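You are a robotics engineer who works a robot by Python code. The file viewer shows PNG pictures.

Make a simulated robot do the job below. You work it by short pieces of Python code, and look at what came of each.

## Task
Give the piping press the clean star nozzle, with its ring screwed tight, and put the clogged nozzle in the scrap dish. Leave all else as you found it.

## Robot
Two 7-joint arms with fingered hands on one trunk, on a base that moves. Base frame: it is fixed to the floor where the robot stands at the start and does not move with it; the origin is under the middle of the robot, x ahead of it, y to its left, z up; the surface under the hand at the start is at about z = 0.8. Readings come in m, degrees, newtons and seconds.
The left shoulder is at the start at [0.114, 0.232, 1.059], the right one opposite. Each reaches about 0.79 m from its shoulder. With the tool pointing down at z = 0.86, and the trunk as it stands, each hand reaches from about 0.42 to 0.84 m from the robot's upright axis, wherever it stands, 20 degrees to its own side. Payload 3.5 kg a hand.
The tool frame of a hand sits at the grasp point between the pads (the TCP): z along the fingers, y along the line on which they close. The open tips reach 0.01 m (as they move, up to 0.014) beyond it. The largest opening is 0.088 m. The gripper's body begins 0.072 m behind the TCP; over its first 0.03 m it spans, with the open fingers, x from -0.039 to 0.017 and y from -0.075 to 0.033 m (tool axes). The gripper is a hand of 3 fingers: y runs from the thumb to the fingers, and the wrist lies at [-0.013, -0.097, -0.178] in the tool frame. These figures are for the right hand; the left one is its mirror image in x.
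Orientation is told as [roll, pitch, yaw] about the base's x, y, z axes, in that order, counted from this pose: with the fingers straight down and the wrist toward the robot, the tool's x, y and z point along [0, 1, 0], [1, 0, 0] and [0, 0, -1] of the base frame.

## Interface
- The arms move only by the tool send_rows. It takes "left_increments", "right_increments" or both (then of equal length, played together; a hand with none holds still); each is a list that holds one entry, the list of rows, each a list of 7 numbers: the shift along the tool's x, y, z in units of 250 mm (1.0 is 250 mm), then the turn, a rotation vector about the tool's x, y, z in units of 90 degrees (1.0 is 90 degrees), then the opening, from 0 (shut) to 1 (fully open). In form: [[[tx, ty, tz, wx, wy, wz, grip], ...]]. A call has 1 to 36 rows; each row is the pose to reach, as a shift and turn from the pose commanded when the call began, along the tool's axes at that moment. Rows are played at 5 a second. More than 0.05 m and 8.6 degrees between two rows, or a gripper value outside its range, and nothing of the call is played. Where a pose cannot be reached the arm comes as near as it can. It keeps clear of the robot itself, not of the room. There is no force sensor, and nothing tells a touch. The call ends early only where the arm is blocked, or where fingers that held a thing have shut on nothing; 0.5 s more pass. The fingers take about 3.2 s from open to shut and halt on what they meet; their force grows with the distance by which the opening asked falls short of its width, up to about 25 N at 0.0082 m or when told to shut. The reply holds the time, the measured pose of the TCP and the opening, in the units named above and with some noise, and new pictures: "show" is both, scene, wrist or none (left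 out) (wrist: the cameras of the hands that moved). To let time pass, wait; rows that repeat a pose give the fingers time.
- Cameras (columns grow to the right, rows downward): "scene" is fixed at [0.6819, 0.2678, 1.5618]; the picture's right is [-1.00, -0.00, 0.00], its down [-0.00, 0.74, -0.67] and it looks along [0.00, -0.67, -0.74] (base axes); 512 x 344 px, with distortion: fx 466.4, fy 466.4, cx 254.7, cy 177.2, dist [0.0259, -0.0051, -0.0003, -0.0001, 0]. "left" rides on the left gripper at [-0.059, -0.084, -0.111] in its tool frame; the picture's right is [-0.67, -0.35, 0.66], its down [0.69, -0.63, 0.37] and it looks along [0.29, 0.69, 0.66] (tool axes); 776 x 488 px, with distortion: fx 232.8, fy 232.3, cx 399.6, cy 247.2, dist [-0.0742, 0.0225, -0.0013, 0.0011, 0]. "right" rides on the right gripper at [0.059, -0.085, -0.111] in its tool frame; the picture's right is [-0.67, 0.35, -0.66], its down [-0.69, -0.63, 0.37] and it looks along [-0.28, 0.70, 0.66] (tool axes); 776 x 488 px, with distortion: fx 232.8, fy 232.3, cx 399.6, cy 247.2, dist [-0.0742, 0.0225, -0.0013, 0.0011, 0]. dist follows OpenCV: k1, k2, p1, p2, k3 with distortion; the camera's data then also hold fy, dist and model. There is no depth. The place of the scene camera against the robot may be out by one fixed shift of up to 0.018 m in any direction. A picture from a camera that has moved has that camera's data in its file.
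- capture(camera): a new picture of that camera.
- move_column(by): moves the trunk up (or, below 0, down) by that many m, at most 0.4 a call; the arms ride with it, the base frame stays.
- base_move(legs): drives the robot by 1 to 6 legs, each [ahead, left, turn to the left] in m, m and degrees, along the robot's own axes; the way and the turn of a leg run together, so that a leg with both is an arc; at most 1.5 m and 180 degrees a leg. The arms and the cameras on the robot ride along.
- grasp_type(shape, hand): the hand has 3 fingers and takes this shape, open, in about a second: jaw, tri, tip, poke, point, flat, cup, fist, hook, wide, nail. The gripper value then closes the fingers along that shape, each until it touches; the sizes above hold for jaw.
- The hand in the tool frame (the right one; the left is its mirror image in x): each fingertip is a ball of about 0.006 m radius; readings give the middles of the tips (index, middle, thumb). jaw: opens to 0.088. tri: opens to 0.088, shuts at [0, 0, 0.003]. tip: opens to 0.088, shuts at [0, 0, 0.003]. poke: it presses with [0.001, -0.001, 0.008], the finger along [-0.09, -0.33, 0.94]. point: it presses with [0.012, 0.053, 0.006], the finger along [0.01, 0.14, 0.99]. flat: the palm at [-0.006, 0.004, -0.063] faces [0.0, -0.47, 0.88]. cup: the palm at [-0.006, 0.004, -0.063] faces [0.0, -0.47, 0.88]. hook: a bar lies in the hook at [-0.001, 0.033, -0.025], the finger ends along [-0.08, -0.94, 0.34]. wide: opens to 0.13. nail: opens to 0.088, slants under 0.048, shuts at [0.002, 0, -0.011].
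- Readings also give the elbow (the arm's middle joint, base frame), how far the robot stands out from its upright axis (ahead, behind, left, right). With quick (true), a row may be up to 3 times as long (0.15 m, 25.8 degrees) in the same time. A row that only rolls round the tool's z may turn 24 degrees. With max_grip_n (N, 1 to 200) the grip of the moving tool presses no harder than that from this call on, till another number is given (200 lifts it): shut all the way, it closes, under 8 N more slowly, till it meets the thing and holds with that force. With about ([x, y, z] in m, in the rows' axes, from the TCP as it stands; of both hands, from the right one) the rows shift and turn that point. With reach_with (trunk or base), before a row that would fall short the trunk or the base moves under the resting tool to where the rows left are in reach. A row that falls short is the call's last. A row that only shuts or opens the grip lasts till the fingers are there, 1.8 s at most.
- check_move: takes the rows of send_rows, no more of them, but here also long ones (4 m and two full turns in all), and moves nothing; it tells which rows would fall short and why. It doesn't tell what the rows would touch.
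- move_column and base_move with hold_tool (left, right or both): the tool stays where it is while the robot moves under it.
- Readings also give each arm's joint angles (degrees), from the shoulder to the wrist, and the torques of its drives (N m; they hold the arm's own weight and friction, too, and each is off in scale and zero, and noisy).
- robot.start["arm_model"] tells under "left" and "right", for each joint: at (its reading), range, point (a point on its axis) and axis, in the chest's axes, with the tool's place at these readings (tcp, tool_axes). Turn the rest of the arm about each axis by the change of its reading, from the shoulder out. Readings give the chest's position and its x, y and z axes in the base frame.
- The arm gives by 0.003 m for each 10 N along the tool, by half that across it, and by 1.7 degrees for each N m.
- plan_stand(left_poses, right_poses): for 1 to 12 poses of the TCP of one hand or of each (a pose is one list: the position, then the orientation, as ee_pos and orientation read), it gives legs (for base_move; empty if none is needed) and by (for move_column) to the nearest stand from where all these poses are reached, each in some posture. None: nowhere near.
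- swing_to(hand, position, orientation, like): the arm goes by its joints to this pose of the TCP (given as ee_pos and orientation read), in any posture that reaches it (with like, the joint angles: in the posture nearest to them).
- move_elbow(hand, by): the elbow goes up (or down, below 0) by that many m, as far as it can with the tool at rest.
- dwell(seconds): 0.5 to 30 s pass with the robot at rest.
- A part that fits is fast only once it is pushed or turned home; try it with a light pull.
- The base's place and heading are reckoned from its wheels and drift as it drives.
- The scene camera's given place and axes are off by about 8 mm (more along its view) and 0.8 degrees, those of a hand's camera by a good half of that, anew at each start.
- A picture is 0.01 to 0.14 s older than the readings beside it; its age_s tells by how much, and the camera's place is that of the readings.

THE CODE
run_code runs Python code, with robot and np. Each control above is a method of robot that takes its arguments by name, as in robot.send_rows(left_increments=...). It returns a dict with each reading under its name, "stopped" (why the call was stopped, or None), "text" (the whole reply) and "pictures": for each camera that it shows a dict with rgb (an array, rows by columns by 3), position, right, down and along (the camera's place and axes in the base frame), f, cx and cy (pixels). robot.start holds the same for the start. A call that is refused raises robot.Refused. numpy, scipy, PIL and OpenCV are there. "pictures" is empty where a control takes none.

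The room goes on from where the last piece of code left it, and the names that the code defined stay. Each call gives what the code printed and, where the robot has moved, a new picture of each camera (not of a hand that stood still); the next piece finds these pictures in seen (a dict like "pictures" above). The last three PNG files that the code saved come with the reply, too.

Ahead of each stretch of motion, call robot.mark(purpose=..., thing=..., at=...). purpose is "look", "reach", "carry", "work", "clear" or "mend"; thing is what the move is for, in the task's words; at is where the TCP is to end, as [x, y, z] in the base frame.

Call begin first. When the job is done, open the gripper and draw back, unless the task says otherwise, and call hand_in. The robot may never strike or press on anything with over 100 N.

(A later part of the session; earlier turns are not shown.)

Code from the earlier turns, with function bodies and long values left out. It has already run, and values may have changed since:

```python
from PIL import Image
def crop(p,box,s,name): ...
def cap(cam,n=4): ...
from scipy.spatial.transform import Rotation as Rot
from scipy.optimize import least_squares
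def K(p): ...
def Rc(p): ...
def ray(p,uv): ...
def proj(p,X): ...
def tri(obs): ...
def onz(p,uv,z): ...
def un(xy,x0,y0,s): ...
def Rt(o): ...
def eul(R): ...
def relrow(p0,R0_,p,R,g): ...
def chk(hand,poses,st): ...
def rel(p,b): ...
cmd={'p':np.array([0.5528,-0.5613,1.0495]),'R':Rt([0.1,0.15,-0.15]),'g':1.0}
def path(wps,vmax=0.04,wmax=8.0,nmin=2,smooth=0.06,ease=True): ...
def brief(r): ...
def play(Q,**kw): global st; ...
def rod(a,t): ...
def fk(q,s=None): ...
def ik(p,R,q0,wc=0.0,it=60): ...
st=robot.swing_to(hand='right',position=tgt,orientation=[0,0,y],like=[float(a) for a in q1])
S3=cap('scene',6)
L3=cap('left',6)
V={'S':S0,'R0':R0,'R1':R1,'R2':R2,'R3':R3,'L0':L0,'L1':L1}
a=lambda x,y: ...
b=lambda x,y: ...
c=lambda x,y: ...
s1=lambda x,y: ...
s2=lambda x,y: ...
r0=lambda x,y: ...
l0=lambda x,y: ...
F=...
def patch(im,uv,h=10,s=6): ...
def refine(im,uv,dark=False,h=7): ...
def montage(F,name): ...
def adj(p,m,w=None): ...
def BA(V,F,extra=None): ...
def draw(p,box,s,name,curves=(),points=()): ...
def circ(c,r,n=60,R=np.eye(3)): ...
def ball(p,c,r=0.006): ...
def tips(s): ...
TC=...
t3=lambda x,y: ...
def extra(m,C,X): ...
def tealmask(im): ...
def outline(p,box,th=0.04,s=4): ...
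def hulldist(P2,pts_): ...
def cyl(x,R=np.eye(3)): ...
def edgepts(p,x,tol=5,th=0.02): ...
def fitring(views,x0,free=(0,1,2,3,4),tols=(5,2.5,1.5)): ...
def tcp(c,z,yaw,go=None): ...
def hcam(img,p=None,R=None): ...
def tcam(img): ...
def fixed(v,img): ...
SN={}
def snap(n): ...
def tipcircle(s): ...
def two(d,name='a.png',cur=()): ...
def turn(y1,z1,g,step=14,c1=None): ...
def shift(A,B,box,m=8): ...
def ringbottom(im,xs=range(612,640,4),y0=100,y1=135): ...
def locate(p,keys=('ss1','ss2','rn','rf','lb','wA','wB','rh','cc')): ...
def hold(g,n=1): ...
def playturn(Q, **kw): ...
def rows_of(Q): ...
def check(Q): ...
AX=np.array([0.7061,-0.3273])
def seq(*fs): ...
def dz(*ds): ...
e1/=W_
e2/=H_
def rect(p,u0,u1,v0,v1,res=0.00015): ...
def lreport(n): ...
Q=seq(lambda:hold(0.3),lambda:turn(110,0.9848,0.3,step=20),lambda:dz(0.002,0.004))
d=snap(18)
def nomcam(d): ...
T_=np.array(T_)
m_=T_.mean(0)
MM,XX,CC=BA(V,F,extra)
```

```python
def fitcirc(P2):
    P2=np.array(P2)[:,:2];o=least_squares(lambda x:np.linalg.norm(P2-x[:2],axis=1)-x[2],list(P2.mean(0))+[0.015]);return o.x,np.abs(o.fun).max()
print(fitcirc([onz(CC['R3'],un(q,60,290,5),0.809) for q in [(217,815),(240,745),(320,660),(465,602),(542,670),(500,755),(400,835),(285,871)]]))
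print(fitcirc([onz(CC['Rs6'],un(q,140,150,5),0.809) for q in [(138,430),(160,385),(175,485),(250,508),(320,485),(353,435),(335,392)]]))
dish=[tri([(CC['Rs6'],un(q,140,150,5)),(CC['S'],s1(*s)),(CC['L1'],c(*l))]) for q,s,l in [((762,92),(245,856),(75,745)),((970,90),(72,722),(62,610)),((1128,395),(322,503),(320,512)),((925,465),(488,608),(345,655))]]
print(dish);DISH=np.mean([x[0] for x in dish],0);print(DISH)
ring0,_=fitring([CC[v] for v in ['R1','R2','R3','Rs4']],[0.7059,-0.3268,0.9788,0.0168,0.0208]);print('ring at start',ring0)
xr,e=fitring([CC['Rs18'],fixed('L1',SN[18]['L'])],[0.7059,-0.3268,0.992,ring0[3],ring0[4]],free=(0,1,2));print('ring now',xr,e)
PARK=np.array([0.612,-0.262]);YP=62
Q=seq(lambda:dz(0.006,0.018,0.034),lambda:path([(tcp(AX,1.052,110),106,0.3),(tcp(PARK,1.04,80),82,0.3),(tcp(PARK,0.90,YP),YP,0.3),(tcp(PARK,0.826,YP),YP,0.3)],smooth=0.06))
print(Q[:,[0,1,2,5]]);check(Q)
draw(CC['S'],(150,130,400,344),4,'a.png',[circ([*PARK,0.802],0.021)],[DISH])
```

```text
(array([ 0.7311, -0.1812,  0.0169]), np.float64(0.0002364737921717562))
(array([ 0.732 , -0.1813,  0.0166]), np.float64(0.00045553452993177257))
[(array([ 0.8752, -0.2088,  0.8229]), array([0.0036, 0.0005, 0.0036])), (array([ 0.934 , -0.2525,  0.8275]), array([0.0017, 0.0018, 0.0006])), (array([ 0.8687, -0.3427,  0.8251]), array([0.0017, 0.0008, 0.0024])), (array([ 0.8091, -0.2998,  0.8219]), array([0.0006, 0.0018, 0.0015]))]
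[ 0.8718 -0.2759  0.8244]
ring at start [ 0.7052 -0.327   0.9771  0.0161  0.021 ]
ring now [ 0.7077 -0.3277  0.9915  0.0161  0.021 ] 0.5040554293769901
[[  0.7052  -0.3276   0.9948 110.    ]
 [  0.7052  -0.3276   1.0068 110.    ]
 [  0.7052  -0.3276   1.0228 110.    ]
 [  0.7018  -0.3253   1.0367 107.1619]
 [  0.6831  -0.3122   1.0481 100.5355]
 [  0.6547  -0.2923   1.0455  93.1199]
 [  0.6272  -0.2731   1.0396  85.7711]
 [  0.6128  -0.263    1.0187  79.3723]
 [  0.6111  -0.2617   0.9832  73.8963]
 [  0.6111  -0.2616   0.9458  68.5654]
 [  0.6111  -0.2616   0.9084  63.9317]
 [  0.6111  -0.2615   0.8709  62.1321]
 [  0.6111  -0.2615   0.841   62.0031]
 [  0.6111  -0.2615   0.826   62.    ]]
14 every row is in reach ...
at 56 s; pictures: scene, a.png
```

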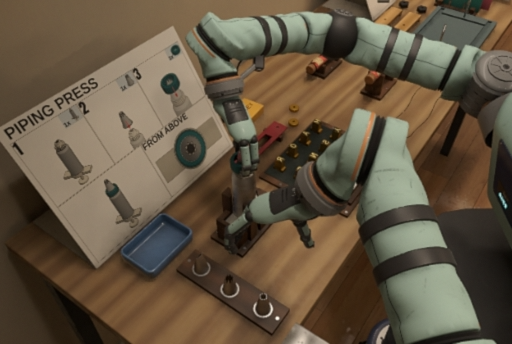

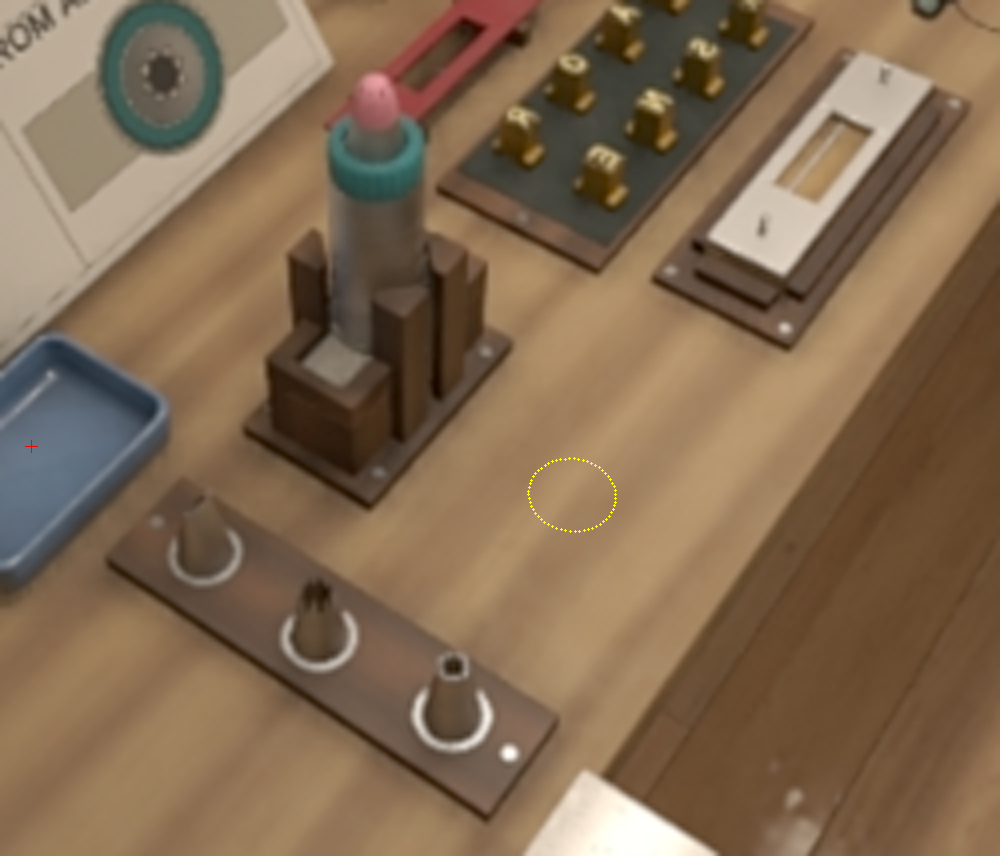

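```python
Q=seq(lambda:dz(0.005,0.014,0.027,0.043),lambda:path([(tcp(AX,1.055,110),107,0.3),(tcp(PARK,1.035,80),82,0.3),(tcp(PARK,0.90,YP),YP,0.3),(tcp(PARK,0.823,YP),YP,0.3)],smooth=0.05))
assert check(Q)
robot.mark(purpose='carry',thing='ring of the piping press',at=tcp(PARK,0.815,YP).tolist())
play(Q);d=snap(19);lreport(19)
p=d['Rc'];o=locate(p);print({k:(v-proj(p,XX[k])[0]).round(1) for k,v in o.items()})
xr,e=fitring([d['Rc'],d['Lc']],[*PARK,0.826,0.0161,0.021],free=(0,1,2));print('ring now',xr,e)
two(d);Image.fromarray(d['L']['rgb']).save('b.png')
```

```text
15 every row is in reach ... 
t 59.9 stopped None pos [0.6115, -0.2623, 0.8225] ori [0.0, 0.0, 61.9] w 0.033 
 tips [[0.0052, 0.0225, 0.0028], [-0.0098, 0.0232, 0.0041], [0.0002, -0.0249, 0.0034]] 
 q [84.9, 57.8, -69.7, 118.9, 86.0, -60.3, 38.1] tau [11.56, 4.11, 5.7, 0.82, -0.02, 0.22, -0.02] 
 left [0.6671, -0.1104, 1.0481] chest [0.1874, -0.2211, 1.0483] cmd [ 0.6111 -0.2615  0.823 ] 62.00000000000001
19 stand (array([-0.4,  0.4]), 0.27) wing (array([-0.6,  0.2]), 0.99) label (array([-0.6,  0. ]), 0.86) ringbot [nan nan nan nan nan nan nan]
{'ss2': array([-2.3,  0.1]), 'rn': array([-0.1, -2.2])}
ring now [ 0.6135 -0.2625  0.8262  0.0161  0.021 ] 0.44821015555373833
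at 60 s; pictures: scene, right, a.png, b.png
```

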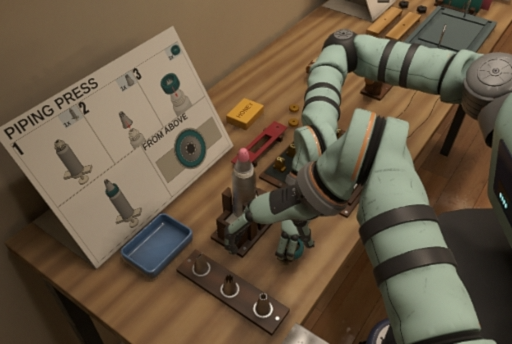

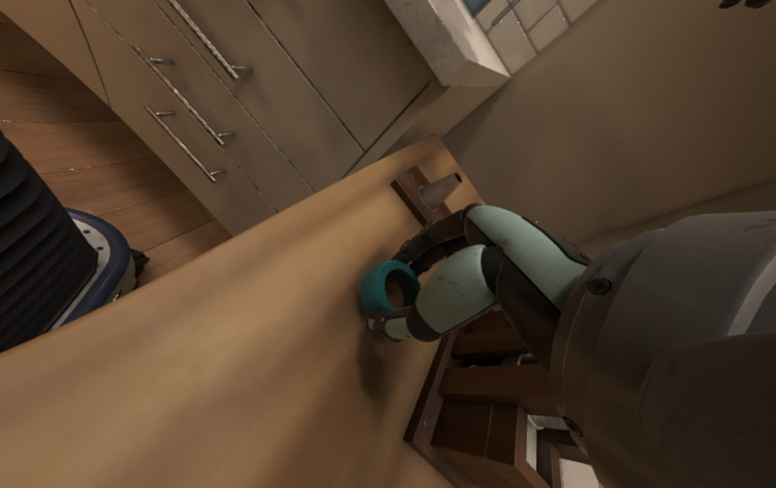

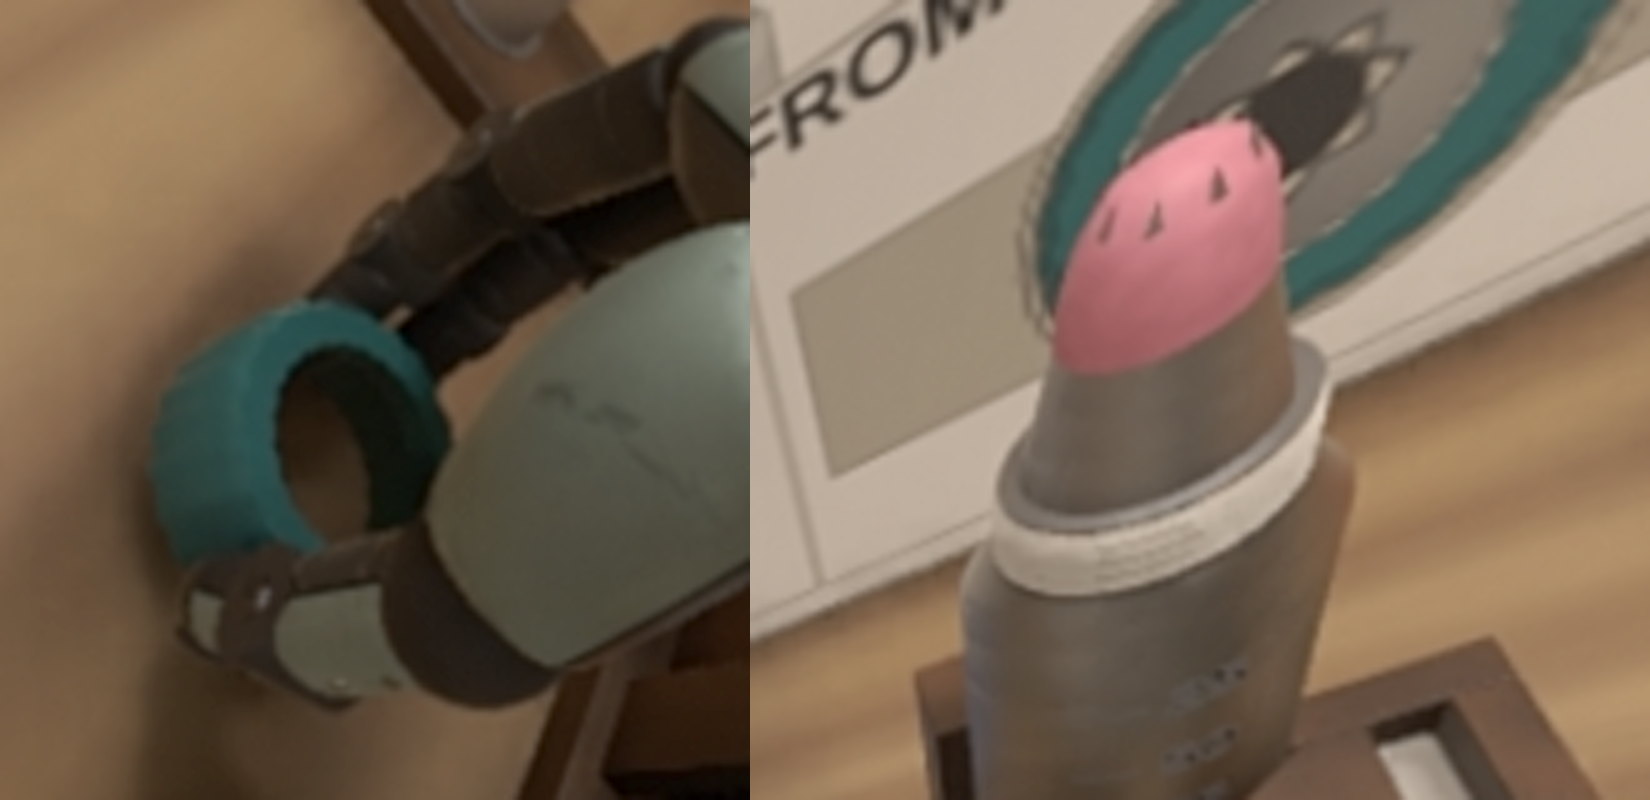

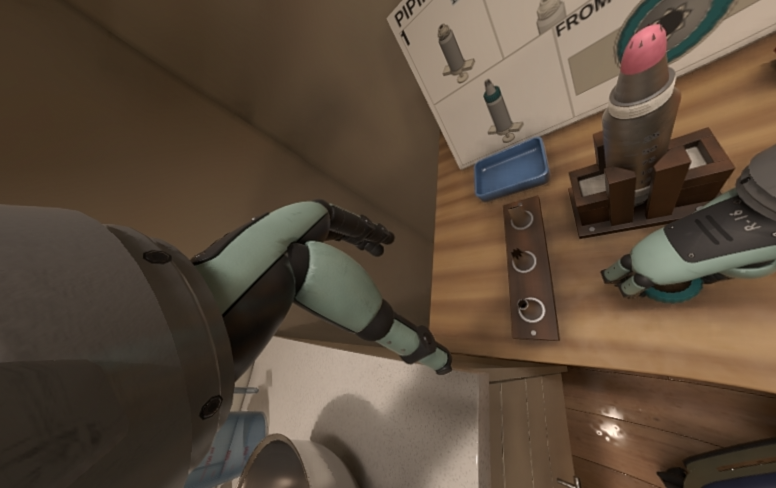

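```python
Q=seq(lambda:dz(-0.005,-0.0075,-0.0082),lambda:hold(0.6));assert check(Q)
play(Q);d=snap(20)
xr,e=fitring([d['Rc'],d['Lc']],[*PARK,0.818,0.0161,0.021],free=(0,1,2));print('ring now',xr,e)
two(d,'a.png')
lp=lambda x,y:un((x-750,y),560,0,5)
for z in (0.970,0.972,0.974):
    print(z,fitcirc([onz(CC['L1'],lp(*q),z) for q in [(1030,440),(999,485),(1015,520),(1080,535),(1180,510),(1270,452),(1318,395),(1326,360),(1298,336)]]))
def clearance(q,top=0.985):
    p,R,J,A=fk(q);out=[]
    for a_,b_ in [(J[3],J[5]),(J[5],J[6]),(J[6],p+R@[-0.011,-0.021,-0.085])]:
        P_=a_+np.linspace(0,1,30)[:,None]*(b_-a_)
        out.append(np.hypot(np.maximum(0,np.linalg.norm(P_[:,:2]-AX,axis=1)-0.021),np.maximum(0,P_[:,2]-top)).min())
    n=np.cross(e1,e2);n*=-np.sign(n[0])
    return np.array(out),min((J[k]-XX['BL'])@n for k in (5,6)),J[5].round(3),J[6].round(3)
for y in (30,40,50,60,70):
    q,e,el=ik(np.array([0.866,-0.278,0.822]),Rt([0,0,y]),[100,45,-70,60,120,-90,30]);print(y,q.round(),round(e,4),el,clearance(q))
for y in (30,40,50,60):
    q,e,el=ik(np.array([0.7315,-0.1812,0.824]),Rt([0,0,y]),[100,45,-70,60,120,-90,30]);print('star',y,q.round(),round(e,4),el,clearance(q))
```

```text
4 every row is in reach ... 
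t 61.7 stopped None pos [0.6109, -0.2649, 0.8157] ori [0.0, 0.0, 61.9] w 0.0534 
 tips [[0.0051, 0.0312, 0.0031], [-0.009, 0.0329, 0.003], [0.0007, -0.0328, 0.0033]] 
 q [84.0, 57.6, -70.0, 118.9, 84.7, -59.9, 38.1] tau [11.86, 4.31, 5.82, 0.93, -0.05, 0.27, 0.01] 
 left [0.6672, -0.1104, 1.0479] chest [0.1877, -0.221, 1.0474] cmd [ 0.6111 -0.2615  0.8148] 62.00000000000001
ring now [ 0.6118 -0.2633  0.8162  0.0161  0.021 ] 0.38397688646332995
0.97 (array([ 0.7074, -0.329 ,  0.0163]), np.float64(0.0009009222591232959))
0.972 (array([ 0.7061, -0.3273,  0.0161]), np.float64(0.0008913546550129194))
0.974 (array([ 0.7047, -0.3256,  0.0159]), np.float64(0.000881787050845028))
30 [ 95.  31. -70.  50.  94. -59.  26.] 0.0 [ 0.5449 -0.4887  1.019 ] (array([0.0365, 0.0637, 0.0902]), np.float64(0.14554153391653857), array([ 0.788, -0.337,  1.   ]), array([ 0.817, -0.321,  0.956]))
40 [ 94.  29. -65.  44. 101. -61.   7.] 0.0 [ 0.5448 -0.4815  1.0123] (array([0.0459, 0.077 , 0.0982]), np.float64(0.1357693758113779), array([ 0.8 , -0.35,  1.  ]), array([ 0.825, -0.329,  0.956]))
50 [ 94.  26. -59.  35. 109. -65. -11.] 0.0 [ 0.5456 -0.4639  1.0107] (array([0.0519, 0.0925, 0.1079]), np.float64(0.12591009591773308), array([ 0.813, -0.36 ,  1.   ]), array([ 0.835, -0.335,  0.956]))
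60 [ 98.  18. -57.  15. 121. -73. -32.] 0.0014 [ 0.5437 -0.4045  1.0279] (array([0.0473, 0.1076, 0.117 ]), np.float64(0.11707480252102888), array([ 0.827, -0.368,  0.999]), array([ 0.844, -0.34 ,  0.955]))
70 [ 98.  18. -56.  13. 127. -80. -41.] 0.0213 [ 0.5413 -0.3904  1.0315] (array([0.048 , 0.1089, 0.1123]), np.float64(0.11669868332375931), array([ 0.828, -0.373,  0.995]), array([ 0.839, -0.343,  0.95 ]))
star 30 [ 98.  35. -79.  88.  77. -68.  72.] 0.0 [ 0.5444 -0.5038  1.0378] (array([0.0652, 0.0805, 0.0849]), np.float64(0.2908779279690861), array([ 0.654, -0.241,  1.002]), array([ 0.683, -0.224,  0.958]))
star 40 [ 96.  36. -75.  86.  81. -64.  55.] 0.0 [ 0.5422 -0.5115  1.0267] (array([0.0521, 0.0654, 0.0756]), np.float64(0.2811057692513494), array([ 0.665, -0.253,  1.002]), array([ 0.691, -0.232,  0.958]))
star 50 [ 93.  36. -71.  84.  87. -62.  38.] 0.0 [ 0.5403 -0.5149  1.0153] (array([0.0385, 0.0511, 0.0683]), np.float64(0.2712464895412637), array([ 0.679, -0.264,  1.002]), array([ 0.7  , -0.238,  0.958]))
star 60 [ 91.  35. -67.  80.  95. -63.  21.] 0.0 [ 0.539  -0.5133  1.0042] (array([0.0258, 0.0399, 0.0637]), np.float64(0.2615996564331721), array([ 0.694, -0.271,  1.002]), array([ 0.711, -0.243,  0.958]))
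at 62 s; pictures: scene, right, a.png
```

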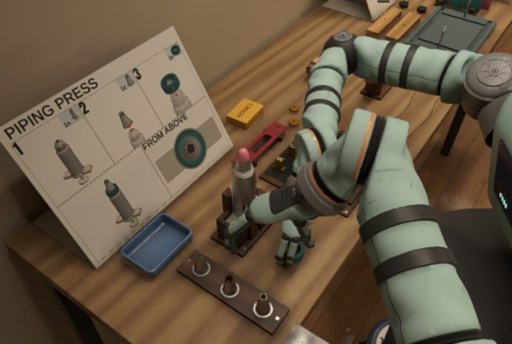

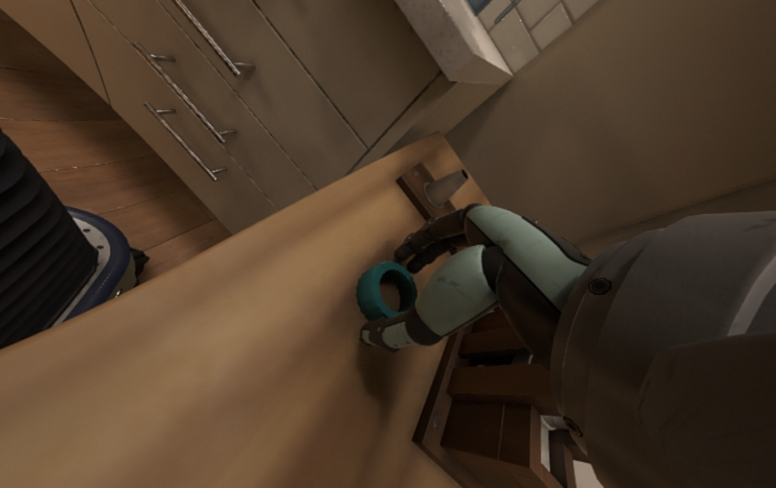

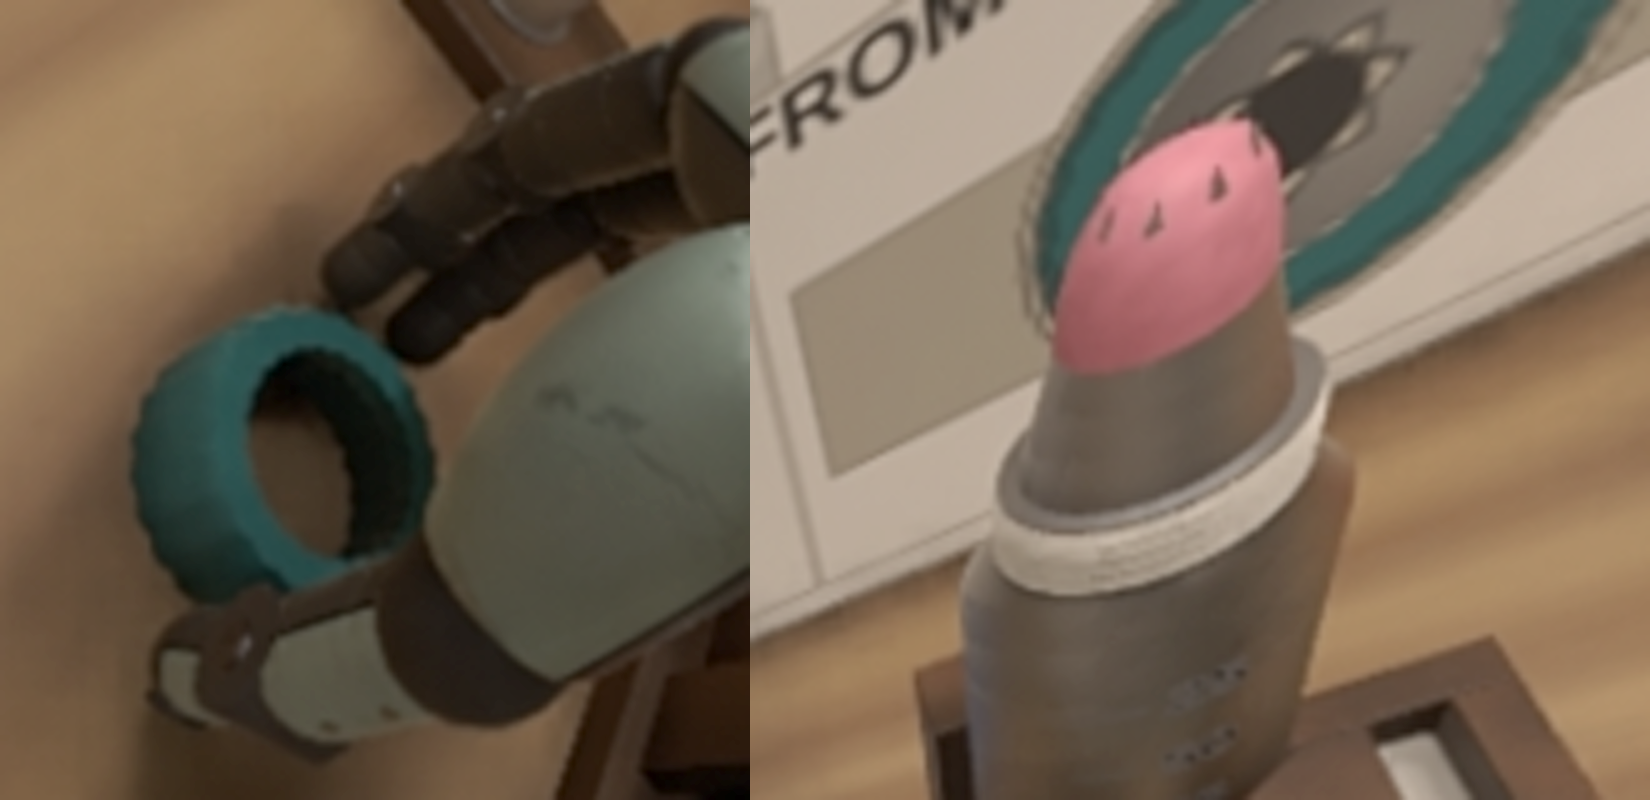

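```python
RINGP=xr.copy()
YN=45;GN=np.array([-0.001,0.0007,0]);NZ=np.array([0.7060,-0.3272])
Q=seq(lambda:path([(tcp(PARK,0.90,YP),YP,0.6),(tcp(PARK+[0.008,-0.005],1.035,52),52,0.55),(tcp(NZ,1.052,YN,GN),YN,0.5),(tcp(NZ,1.022,YN,GN),YN,0.48)],smooth=0.05))
print(Q[:,[0,1,2,5]]);assert check(Q)
robot.mark(purpose='reach',thing='clogged nozzle',at=tcp(NZ,0.9865,YN,GN).tolist())
play(Q);d=snap(21);print(st['right_elbow'])
p=d['Rc'];o=locate(p);print({k:(v-proj(p,XX[k])[0]).round(1) for k,v in o.items()})
cur=[circ([*NZ,0.972],0.0165),circ([*NZ,1.012],0.006,20)]
two(d,'a.png',cur)
cp=CC['R3']['position']
draw(fixed('S',S3),(180,60,300,180),7,'b.png',[ball(CC['S'],cp,0.02),ball(CC['S'],cp,0.03)],[cp])
```

```text
[[ 0.6111 -0.2615  0.8332 62.    ]
 [ 0.6111 -0.2615  0.87   61.9749]
 [ 0.6118 -0.2619  0.9067 61.1871]
 [ 0.6137 -0.2631  0.9434 58.7802]
 [ 0.6159 -0.2644  0.9801 56.0655]
 [ 0.6192 -0.2665  1.0156 53.3591]
 [ 0.6352 -0.2777  1.0368 50.7893]
 [ 0.6638 -0.2979  1.0438 48.3556]
 [ 0.6917 -0.3177  1.0472 46.0748]
 [ 0.7033 -0.3259  1.0345 45.1256]
 [ 0.7048 -0.327   1.022  45.    ]]
11 every row is in reach ... 
t 64.3 stopped None pos [0.7057, -0.3293, 1.021] ori [0.3, 0.1, 45.0] w 0.0413 
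 tips [[0.0052, 0.0264, 0.003], [-0.01, 0.0267, 0.0044], [-0.0001, -0.0276, 0.0031]] 
 q [107.1, 65.8, -63.8, 99.2, 118.4, -79.4, 38.4] tau [12.42, 3.63, 5.56, -0.81, -0.07, 0.33, 0.01] 
 left [0.6671, -0.1106, 1.0481] chest [0.1879, -0.2211, 1.0474] cmd [ 0.7048 -0.327   1.022 ] 44.99999999999999
[0.4771, -0.6359, 1.13]
{'ss1': array([ 0.7, -2.2]), 'ss2': array([ 0.5, -2.5]), 'rn': array([ 1.1, -2. ]), 'rf': array([-0. , -1.7]), 'lb': array([ 0.6, -3.5])}
at 64 s; pictures: scene, right, a.png, b.png
```

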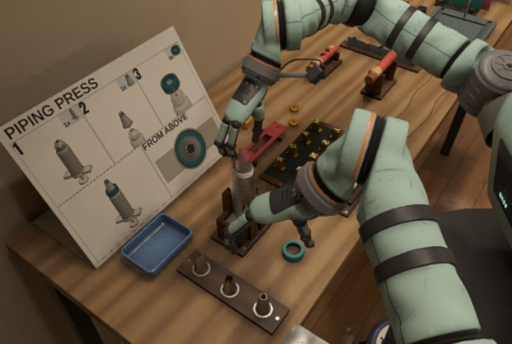

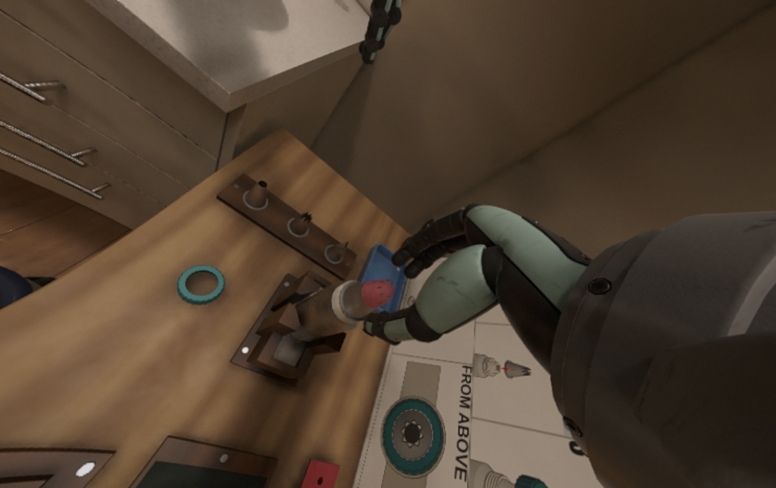

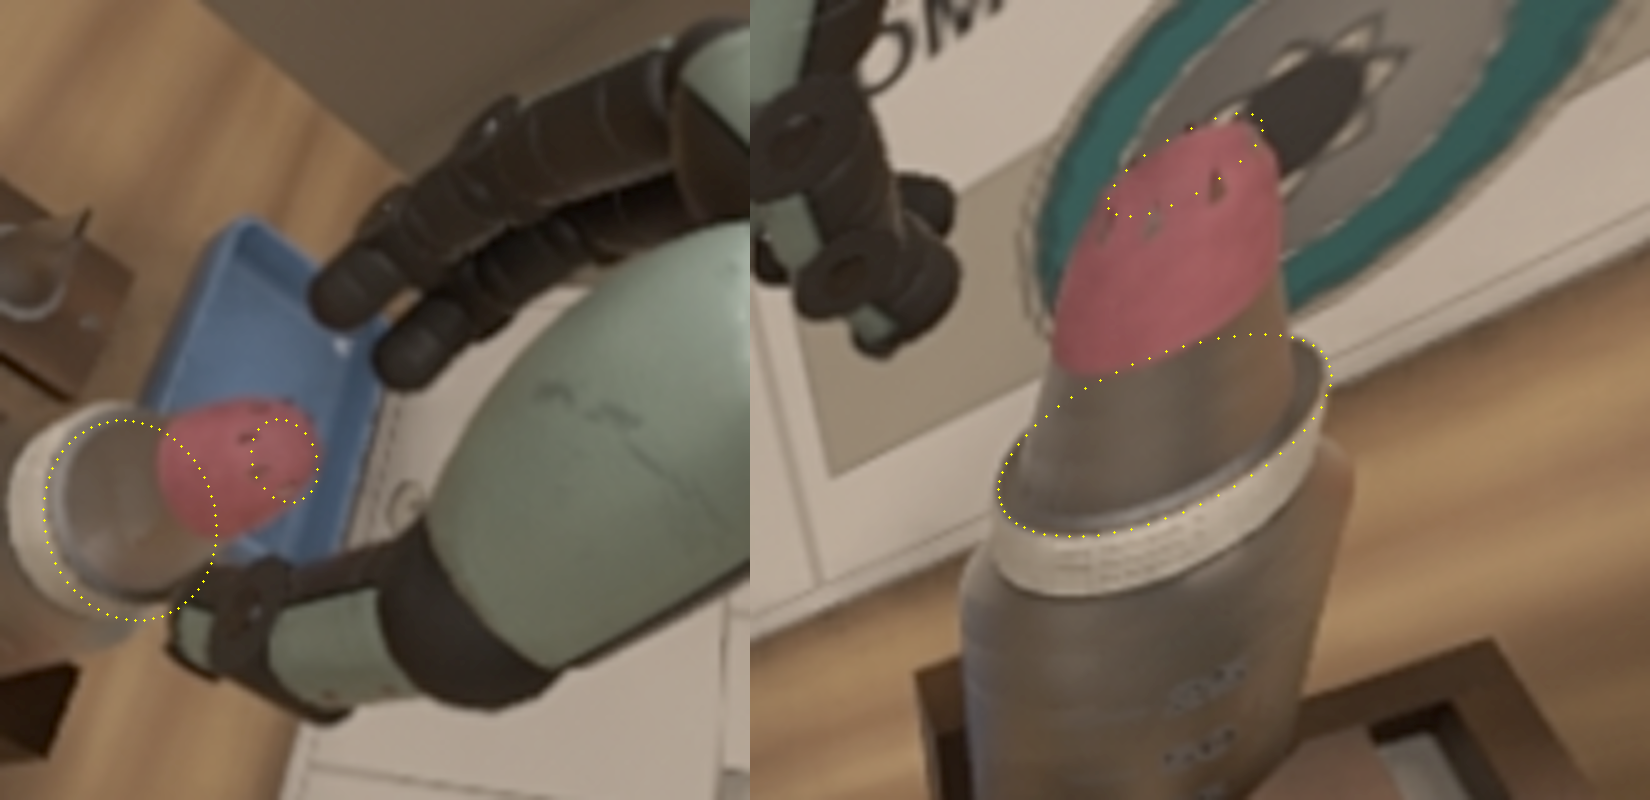

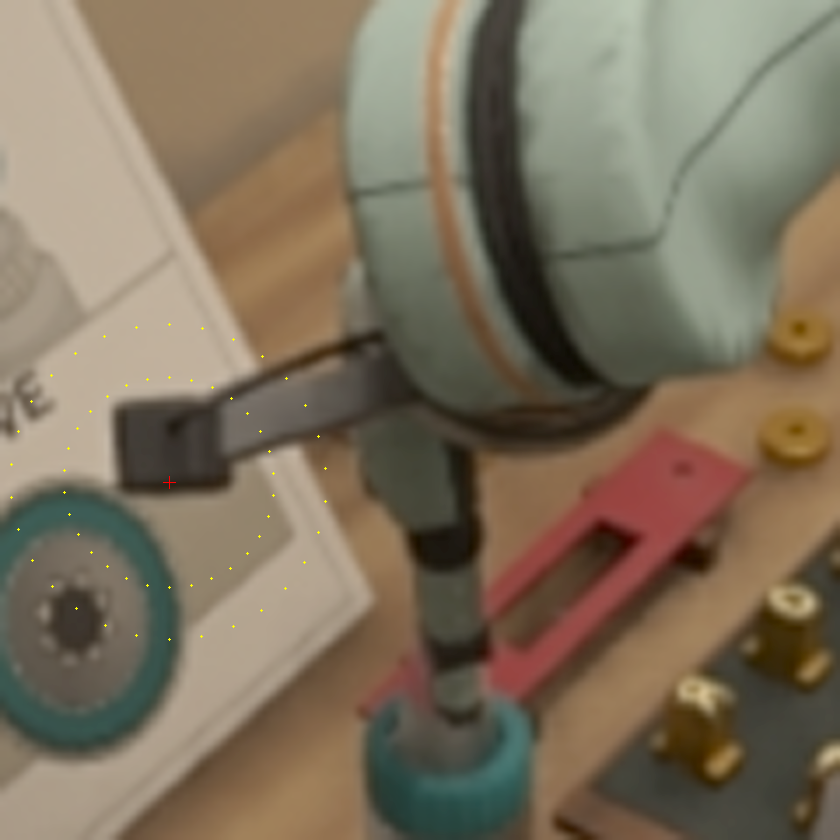

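```python
def fuse(d,verbose=True):
    s=d['st'];nc=nomcam(d)
    R=Rc(nc)@Rc(TC).T;p0=(np.array(s['right_ee_pos'])+d['R']['position']-R@TC['position'])/2
    o=locate(hcam(d['R'],p0,R))
    def res(x):
        c_=hcam(d['R'],p0+x[:3],Rot.from_rotvec(x[3:]).as_matrix()@R)
        return np.concatenate([x[:3]/0.0005,x[3:]/np.radians(0.08)]+[(proj(c_,XX[k])[0]-uv)/0.4 for k,uv in o.items()])
    r=least_squares(res,np.zeros(6),loss='soft_l1',f_scale=2,x_scale=1e-3)
    p=p0+r.x[:3];R=Rot.from_rotvec(r.x[3:]).as_matrix()@R
    d['pf']=p;d['Rf']=R;d['Rc']=hcam(d['R'],p,R)
    if verbose: print('fused',p,eul(R).round(2),'minus cmd mm',((p-d['p'])*1e3).round(1),'n',len(o),'cost',round(r.cost,1))
    return p,R
for n in SN: print(n,end=' ');fuse(SN[n])
d=SN[21];rp=lambda x,y:un((x,y),330,200,5)
FL=[(120,412),(75,428),(48,480),(55,540),(90,588),(140,603)]
for z in (0.970,0.972,0.974): print(z,fitcirc([onz(d['Rc'],rp(*q),z) for q in FL]))
two(d,'a.png',cur)
print(fitring([d['Rc'],d['Lc'],d['Sc']],[*PARK,0.818,0.0161,0.021]))
```

```text
4 fused [ 0.7059 -0.3262  0.9727] [  0.11  -0.11 -79.98] minus cmd mm [-1.   0.5 -1.3] n 6 cost 1.0
5 fused [ 0.7068 -0.3272  0.9734] [  0.09  -0.13 -79.97] minus cmd mm [-0.2 -0.1 -0.8] n 6 cost 1.7
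6 fused [ 0.7062 -0.3261  0.9748] [ 0.08 -0.26 -9.92] minus cmd mm [ 0.   0.1 -0.2] n 5 cost 3.7
7 fused [ 0.7054 -0.3285  0.9772] [ -0.23  -0.15 125.04] minus cmd mm [-0.  -0.4  0.2] n 4 cost 0.7
8 fused [ 0.7062 -0.3274  0.9757] [  0.03   0.01 -78.07] minus cmd mm [-1.  -0.1 -1.1] n 6 cost 1.0
9 fused [ 0.7045 -0.3289  0.9773] [  0.2   -0.34 119.84] minus cmd mm [-0.7 -1.1 -1.3] n 5 cost 0.5
10 fused [ 0.704  -0.3291  0.9814] [  0.17  -0.32 119.81] minus cmd mm [-1.3 -1.3 -1.2] n 5 cost 2.4
11 fused [ 0.7069 -0.3267  0.979 ] [ -0.22   0.23 -78.06] minus cmd mm [-0.2  0.4  0.2] n 6 cost 0.7
12 fused [ 0.7061 -0.3284  0.9847] [  0.05  -0.08 117.92] minus cmd mm [ 0.9 -0.7  0.1] n 5 cost 1.7
13 fused [ 0.7055 -0.3259  0.9792] [ -0.11   0.04 -77.99] minus cmd mm [-1.6  1.2 -0.8] n 6 cost 0.2
14 fused [ 0.7058 -0.3277  0.9847] [  0.04   0.23 117.91] minus cmd mm [ 0.6  0.1 -1.1] n 5 cost 1.8
15 fused [ 0.7058 -0.3266  0.9816] [ -0.02   0.09 -78.07] minus cmd mm [-1.3  0.5  0. ] n 6 cost 0.7
16 fused [ 0.7045 -0.3292  0.9878] [ -0.01  -0.07 116.13] minus cmd mm [-0.7 -1.4  0.4] n 5 cost 3.1
17 fused [ 0.7071 -0.3268  0.9824] [ -0.01  -0.2  -77.97] minus cmd mm [ 0.1  0.3 -0.6] n 6 cost 0.4
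18 fused [ 0.7051 -0.3288  0.9887] [ -0.01   0.06 109.99] minus cmd mm [-0.1 -1.1 -0.1] n 5 cost 1.8
19 fused [ 0.613  -0.2621  0.8226] [ 0.01  0.03 62.01] minus cmd mm [ 1.9 -0.5 -0.4] n 2 cost 11.4
20 fused [ 0.6106 -0.264   0.8161] [ 0.02 -0.1  61.96] minus cmd mm [-0.6 -2.5  1.3] n 1 cost 1.3
21 fused [ 0.705  -0.3297  1.021 ] [ 0.17  0.13 45.06] minus cmd mm [ 0.2 -2.7 -1. ] n 5 cost 1.9
0.97 (array([ 0.707 , -0.3277,  0.016 ]), np.float64(0.00015666198216149688))
0.972 (array([ 0.7057, -0.328 ,  0.0158]), np.float64(0.00015478250564697135))
0.974 (array([ 0.7044, -0.3283,  0.0157]), np.float64(0.00015290302914959877))
(array([ 0.6124, -0.2647,  0.8139,  0.0102,  0.0211]), np.float64(0.15449920902401937))
at 64 s; pictures: a.png
```

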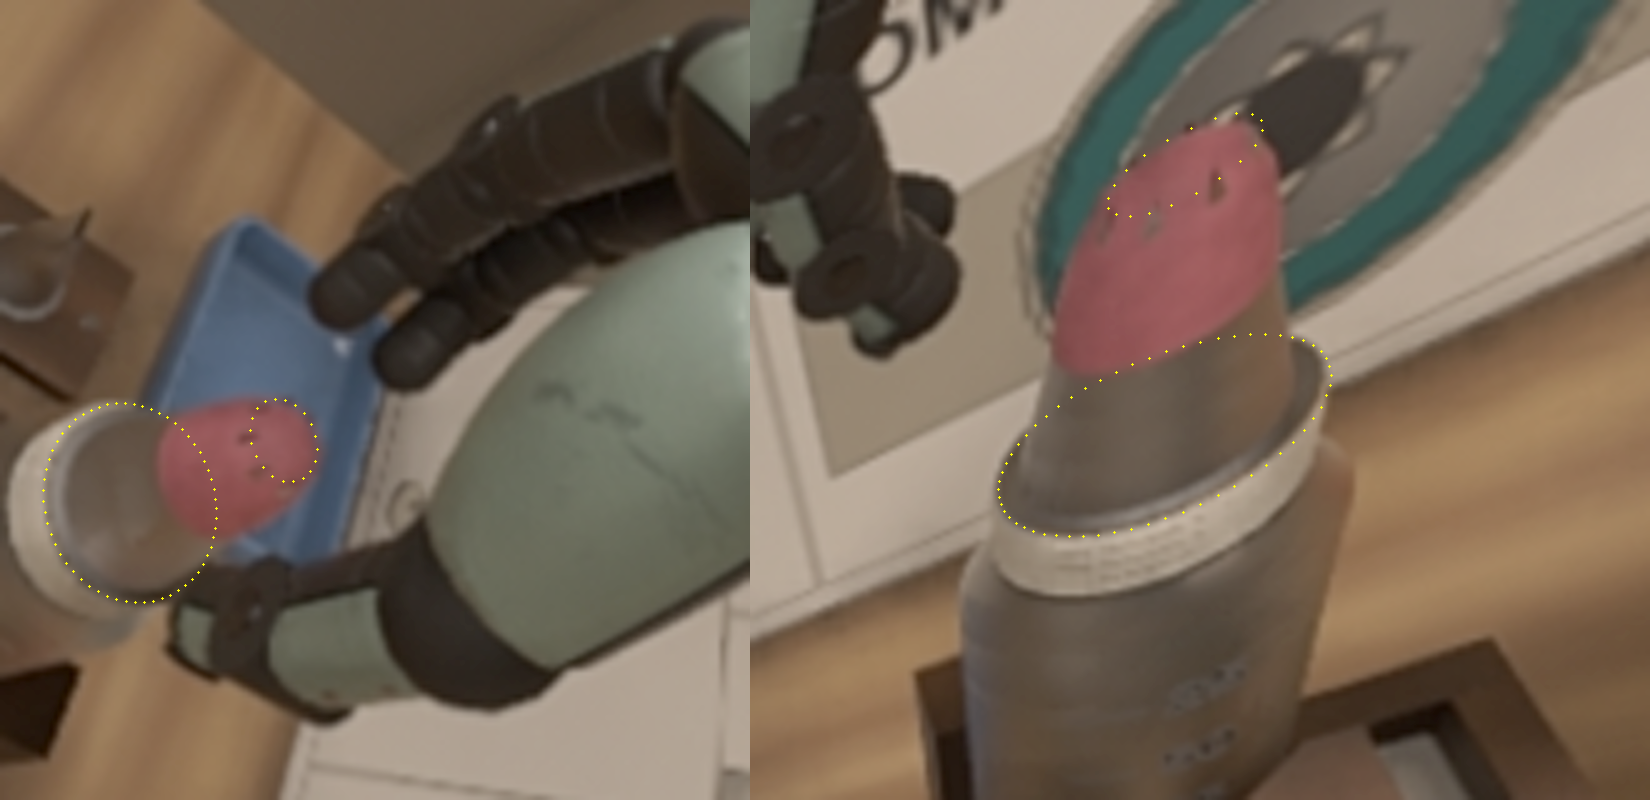

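```python
cmd['p']=cmd['p']+[0,-0.002,-0.0007]
NZ=np.array([0.7058,-0.3277])
Q=seq(lambda:path([(tcp(NZ,0.987,YN,GN),YN,0.42)],vmax=0.018),lambda:hold(0.1));assert check(Q)
play(Q,max_grip_n=8);d=snap(22);fuse(d);print(tipcircle(st))
two(d,'a.png',cur)
```

```text
5 every row is in reach ... 
t 66.7 stopped None pos [0.7054, -0.3262, 0.9873] ori [0.3, 0.1, 45.0] w 0.0169 
 tips [[0.0049, 0.0139, 0.0044], [-0.0088, 0.0147, 0.0024], [0.0003, -0.0167, 0.002]] 
 q [103.6, 65.6, -65.6, 101.8, 113.1, -74.3, 38.3] tau [12.54, 4.18, 5.94, -1.12, -0.07, 0.18, -0.02] 
 left [0.6671, -0.1104, 1.048] chest [0.1873, -0.2214, 1.0482] cmd [ 0.7046 -0.3275  0.987 ] 45.0
fused [ 0.7052 -0.3264  0.9867] [ 0.21  0.05 45.1 ] minus cmd mm [ 0.6  1.1 -0.3] n 5 cost 5.1
[-0.0028 -0.0006  0.0164]
at 67 s; pictures: scene, right, a.png
```

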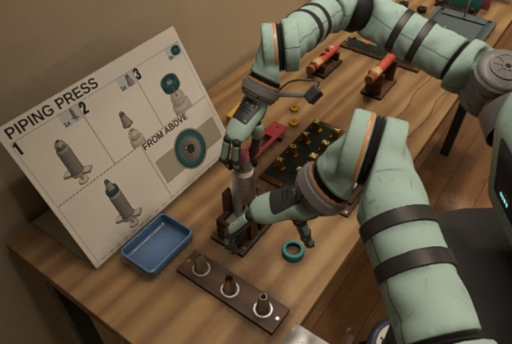

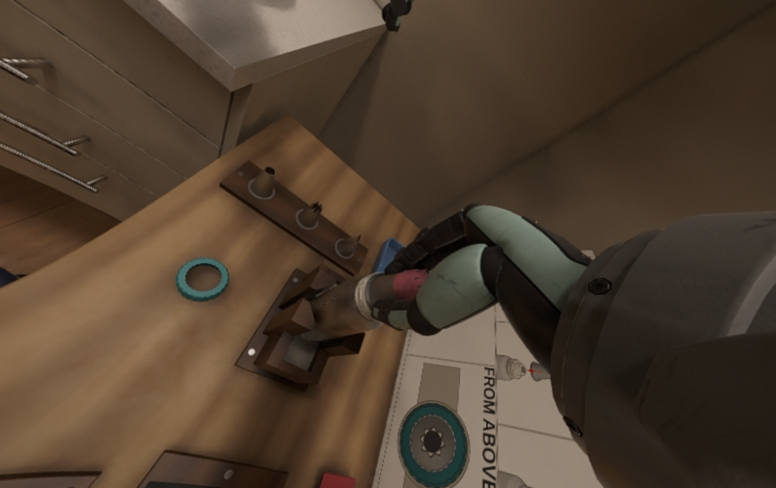

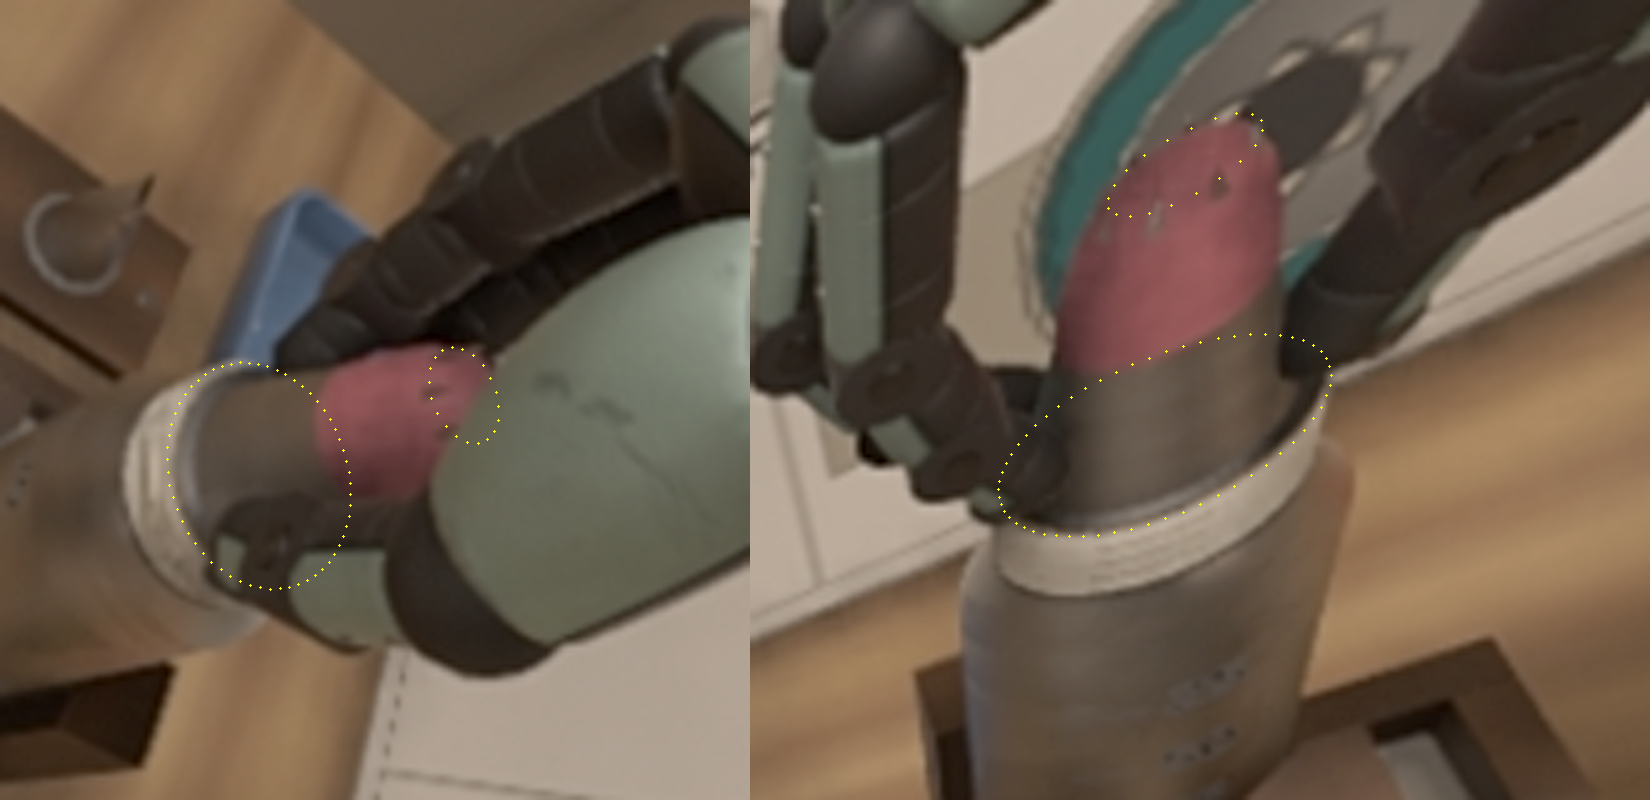

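```python
DP=np.array([0.868,-0.279])
robot.mark(purpose='carry',thing='clogged nozzle',at=tcp(DP,0.821,YN,GN).tolist())
Q=dz(0.004,0.011,0.020,0.026);assert check(Q)
play(Q);d=snap(23);fuse(d);lreport(23)
two(d,'a.png')
Q=path([(tcp(NZ+[0.03,0.01],1.025,YN,GN),YN,0.1),(tcp(DP,0.99,YN,GN),YN,0.1),(tcp(DP,0.865,YN,GN),YN,0.1)],smooth=0.1)
check(np.r_[Q,[Q[-1]-[0,0,0.045,0,0,0,0]]])
q=np.array(st['right_joint angles'])
for w in np.r_[Q,[Q[-1]-[0,0,0.045,0,0,0,0]]]:
    q,e,el=ik(w[:3],Rt(w[3:6]),q);print(w[:3],q.round(),el.round(3),clearance(q)[:2])
```

```text
4 every row is in reach ... 
t 67.8 stopped None pos [0.7042, -0.3271, 1.0126] ori [0.2, 0.1, 45.0] w 0.0178 
 tips [[0.0047, 0.0127, 0.0029], [-0.0088, 0.0147, 0.0024], [0.0003, -0.0167, 0.002]] 
 q [106.5, 65.8, -64.9, 100.3, 116.8, -77.4, 38.5] tau [12.39, 3.44, 5.89, -1.27, -0.01, 0.29, -0.01] 
 left [0.667, -0.1105, 1.048] chest [0.1873, -0.2214, 1.0482] cmd [ 0.7046 -0.3275  1.013 ] 45.0
fused [ 0.7035 -0.3273  1.0125] [ 0.14  0.06 45.04] minus cmd mm [-1.1  0.2 -0.5] n 5 cost 2.8
23 stand (array([-0.6,  0.4]), 0.99) wing (array([-0.6,  0.2]), 0.97) label (array([-0.6,  0. ]), 0.86) ringbot [nan nan nan nan nan nan nan]
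10 every row is in reach ... 
[ 0.7222 -0.3218  1.0165] [107.  63. -65.  94. 117. -78.  36.] [ 0.49  -0.619  1.127] (array([0.2186, 0.1683, 0.1165]), np.float64(0.3055274107748061))
[ 0.7578 -0.3108  1.0168] [108.  56. -65.  83. 118. -79.  30.] [ 0.508 -0.591  1.123] (array([0.2125, 0.1668, 0.1193]), np.float64(0.2861478017565729))
[ 0.794  -0.3001  1.0091] [108.  49. -65.  71. 117. -79.  24.] [ 0.524 -0.559  1.115] (array([0.1992, 0.1623, 0.1245]), np.float64(0.262292907188966))
[ 0.8291 -0.2898  0.9986] [108.  41. -65.  57. 117. -79.  17.] [ 0.537 -0.521  1.108] (array([0.1829, 0.1621, 0.1375]), np.float64(0.23758076676509068))
[ 0.8556 -0.2821  0.981 ] [108.  34. -64.  43. 117. -78.   9.] [ 0.544 -0.484  1.099] (array([0.1622, 0.1595, 0.1474]), np.float64(0.21418035058249452))
[ 0.8655 -0.2792  0.9499] [106.  31. -64.  39. 116. -75.   4.] [ 0.547 -0.473  1.083] (array([0.1364, 0.1423, 0.1388]), np.float64(0.1934110799043005))
[ 0.8668 -0.2788  0.9119] [103.  31. -65.  41. 113. -71.   3.] [ 0.548 -0.477  1.063] (array([0.108 , 0.1201, 0.1201]), np.float64(0.17402020140839156))
[ 0.8668 -0.2788  0.8806] [100.  30. -65.  41. 111. -67.   2.] [ 0.547 -0.478  1.047] (array([0.0852, 0.1062, 0.1078]), np.float64(0.15865950447018576))
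[ 0.8668 -0.2788  0.865 ] [ 98.  30. -65.  41. 111. -65.   1.] [ 0.547 -0.478  1.039] (array([0.0744, 0.0997, 0.1046]), np.float64(0.15098227935107278))
[ 0.8668 -0.2788  0.82  ] [ 95.  28. -66.  39. 109. -61.  -3.] [ 0.545 -0.473  1.015] (array([0.0499, 0.0852, 0.1037]), np.float64(0.12888431859489496))
at 68 s; pictures: scene, right, a.png
```

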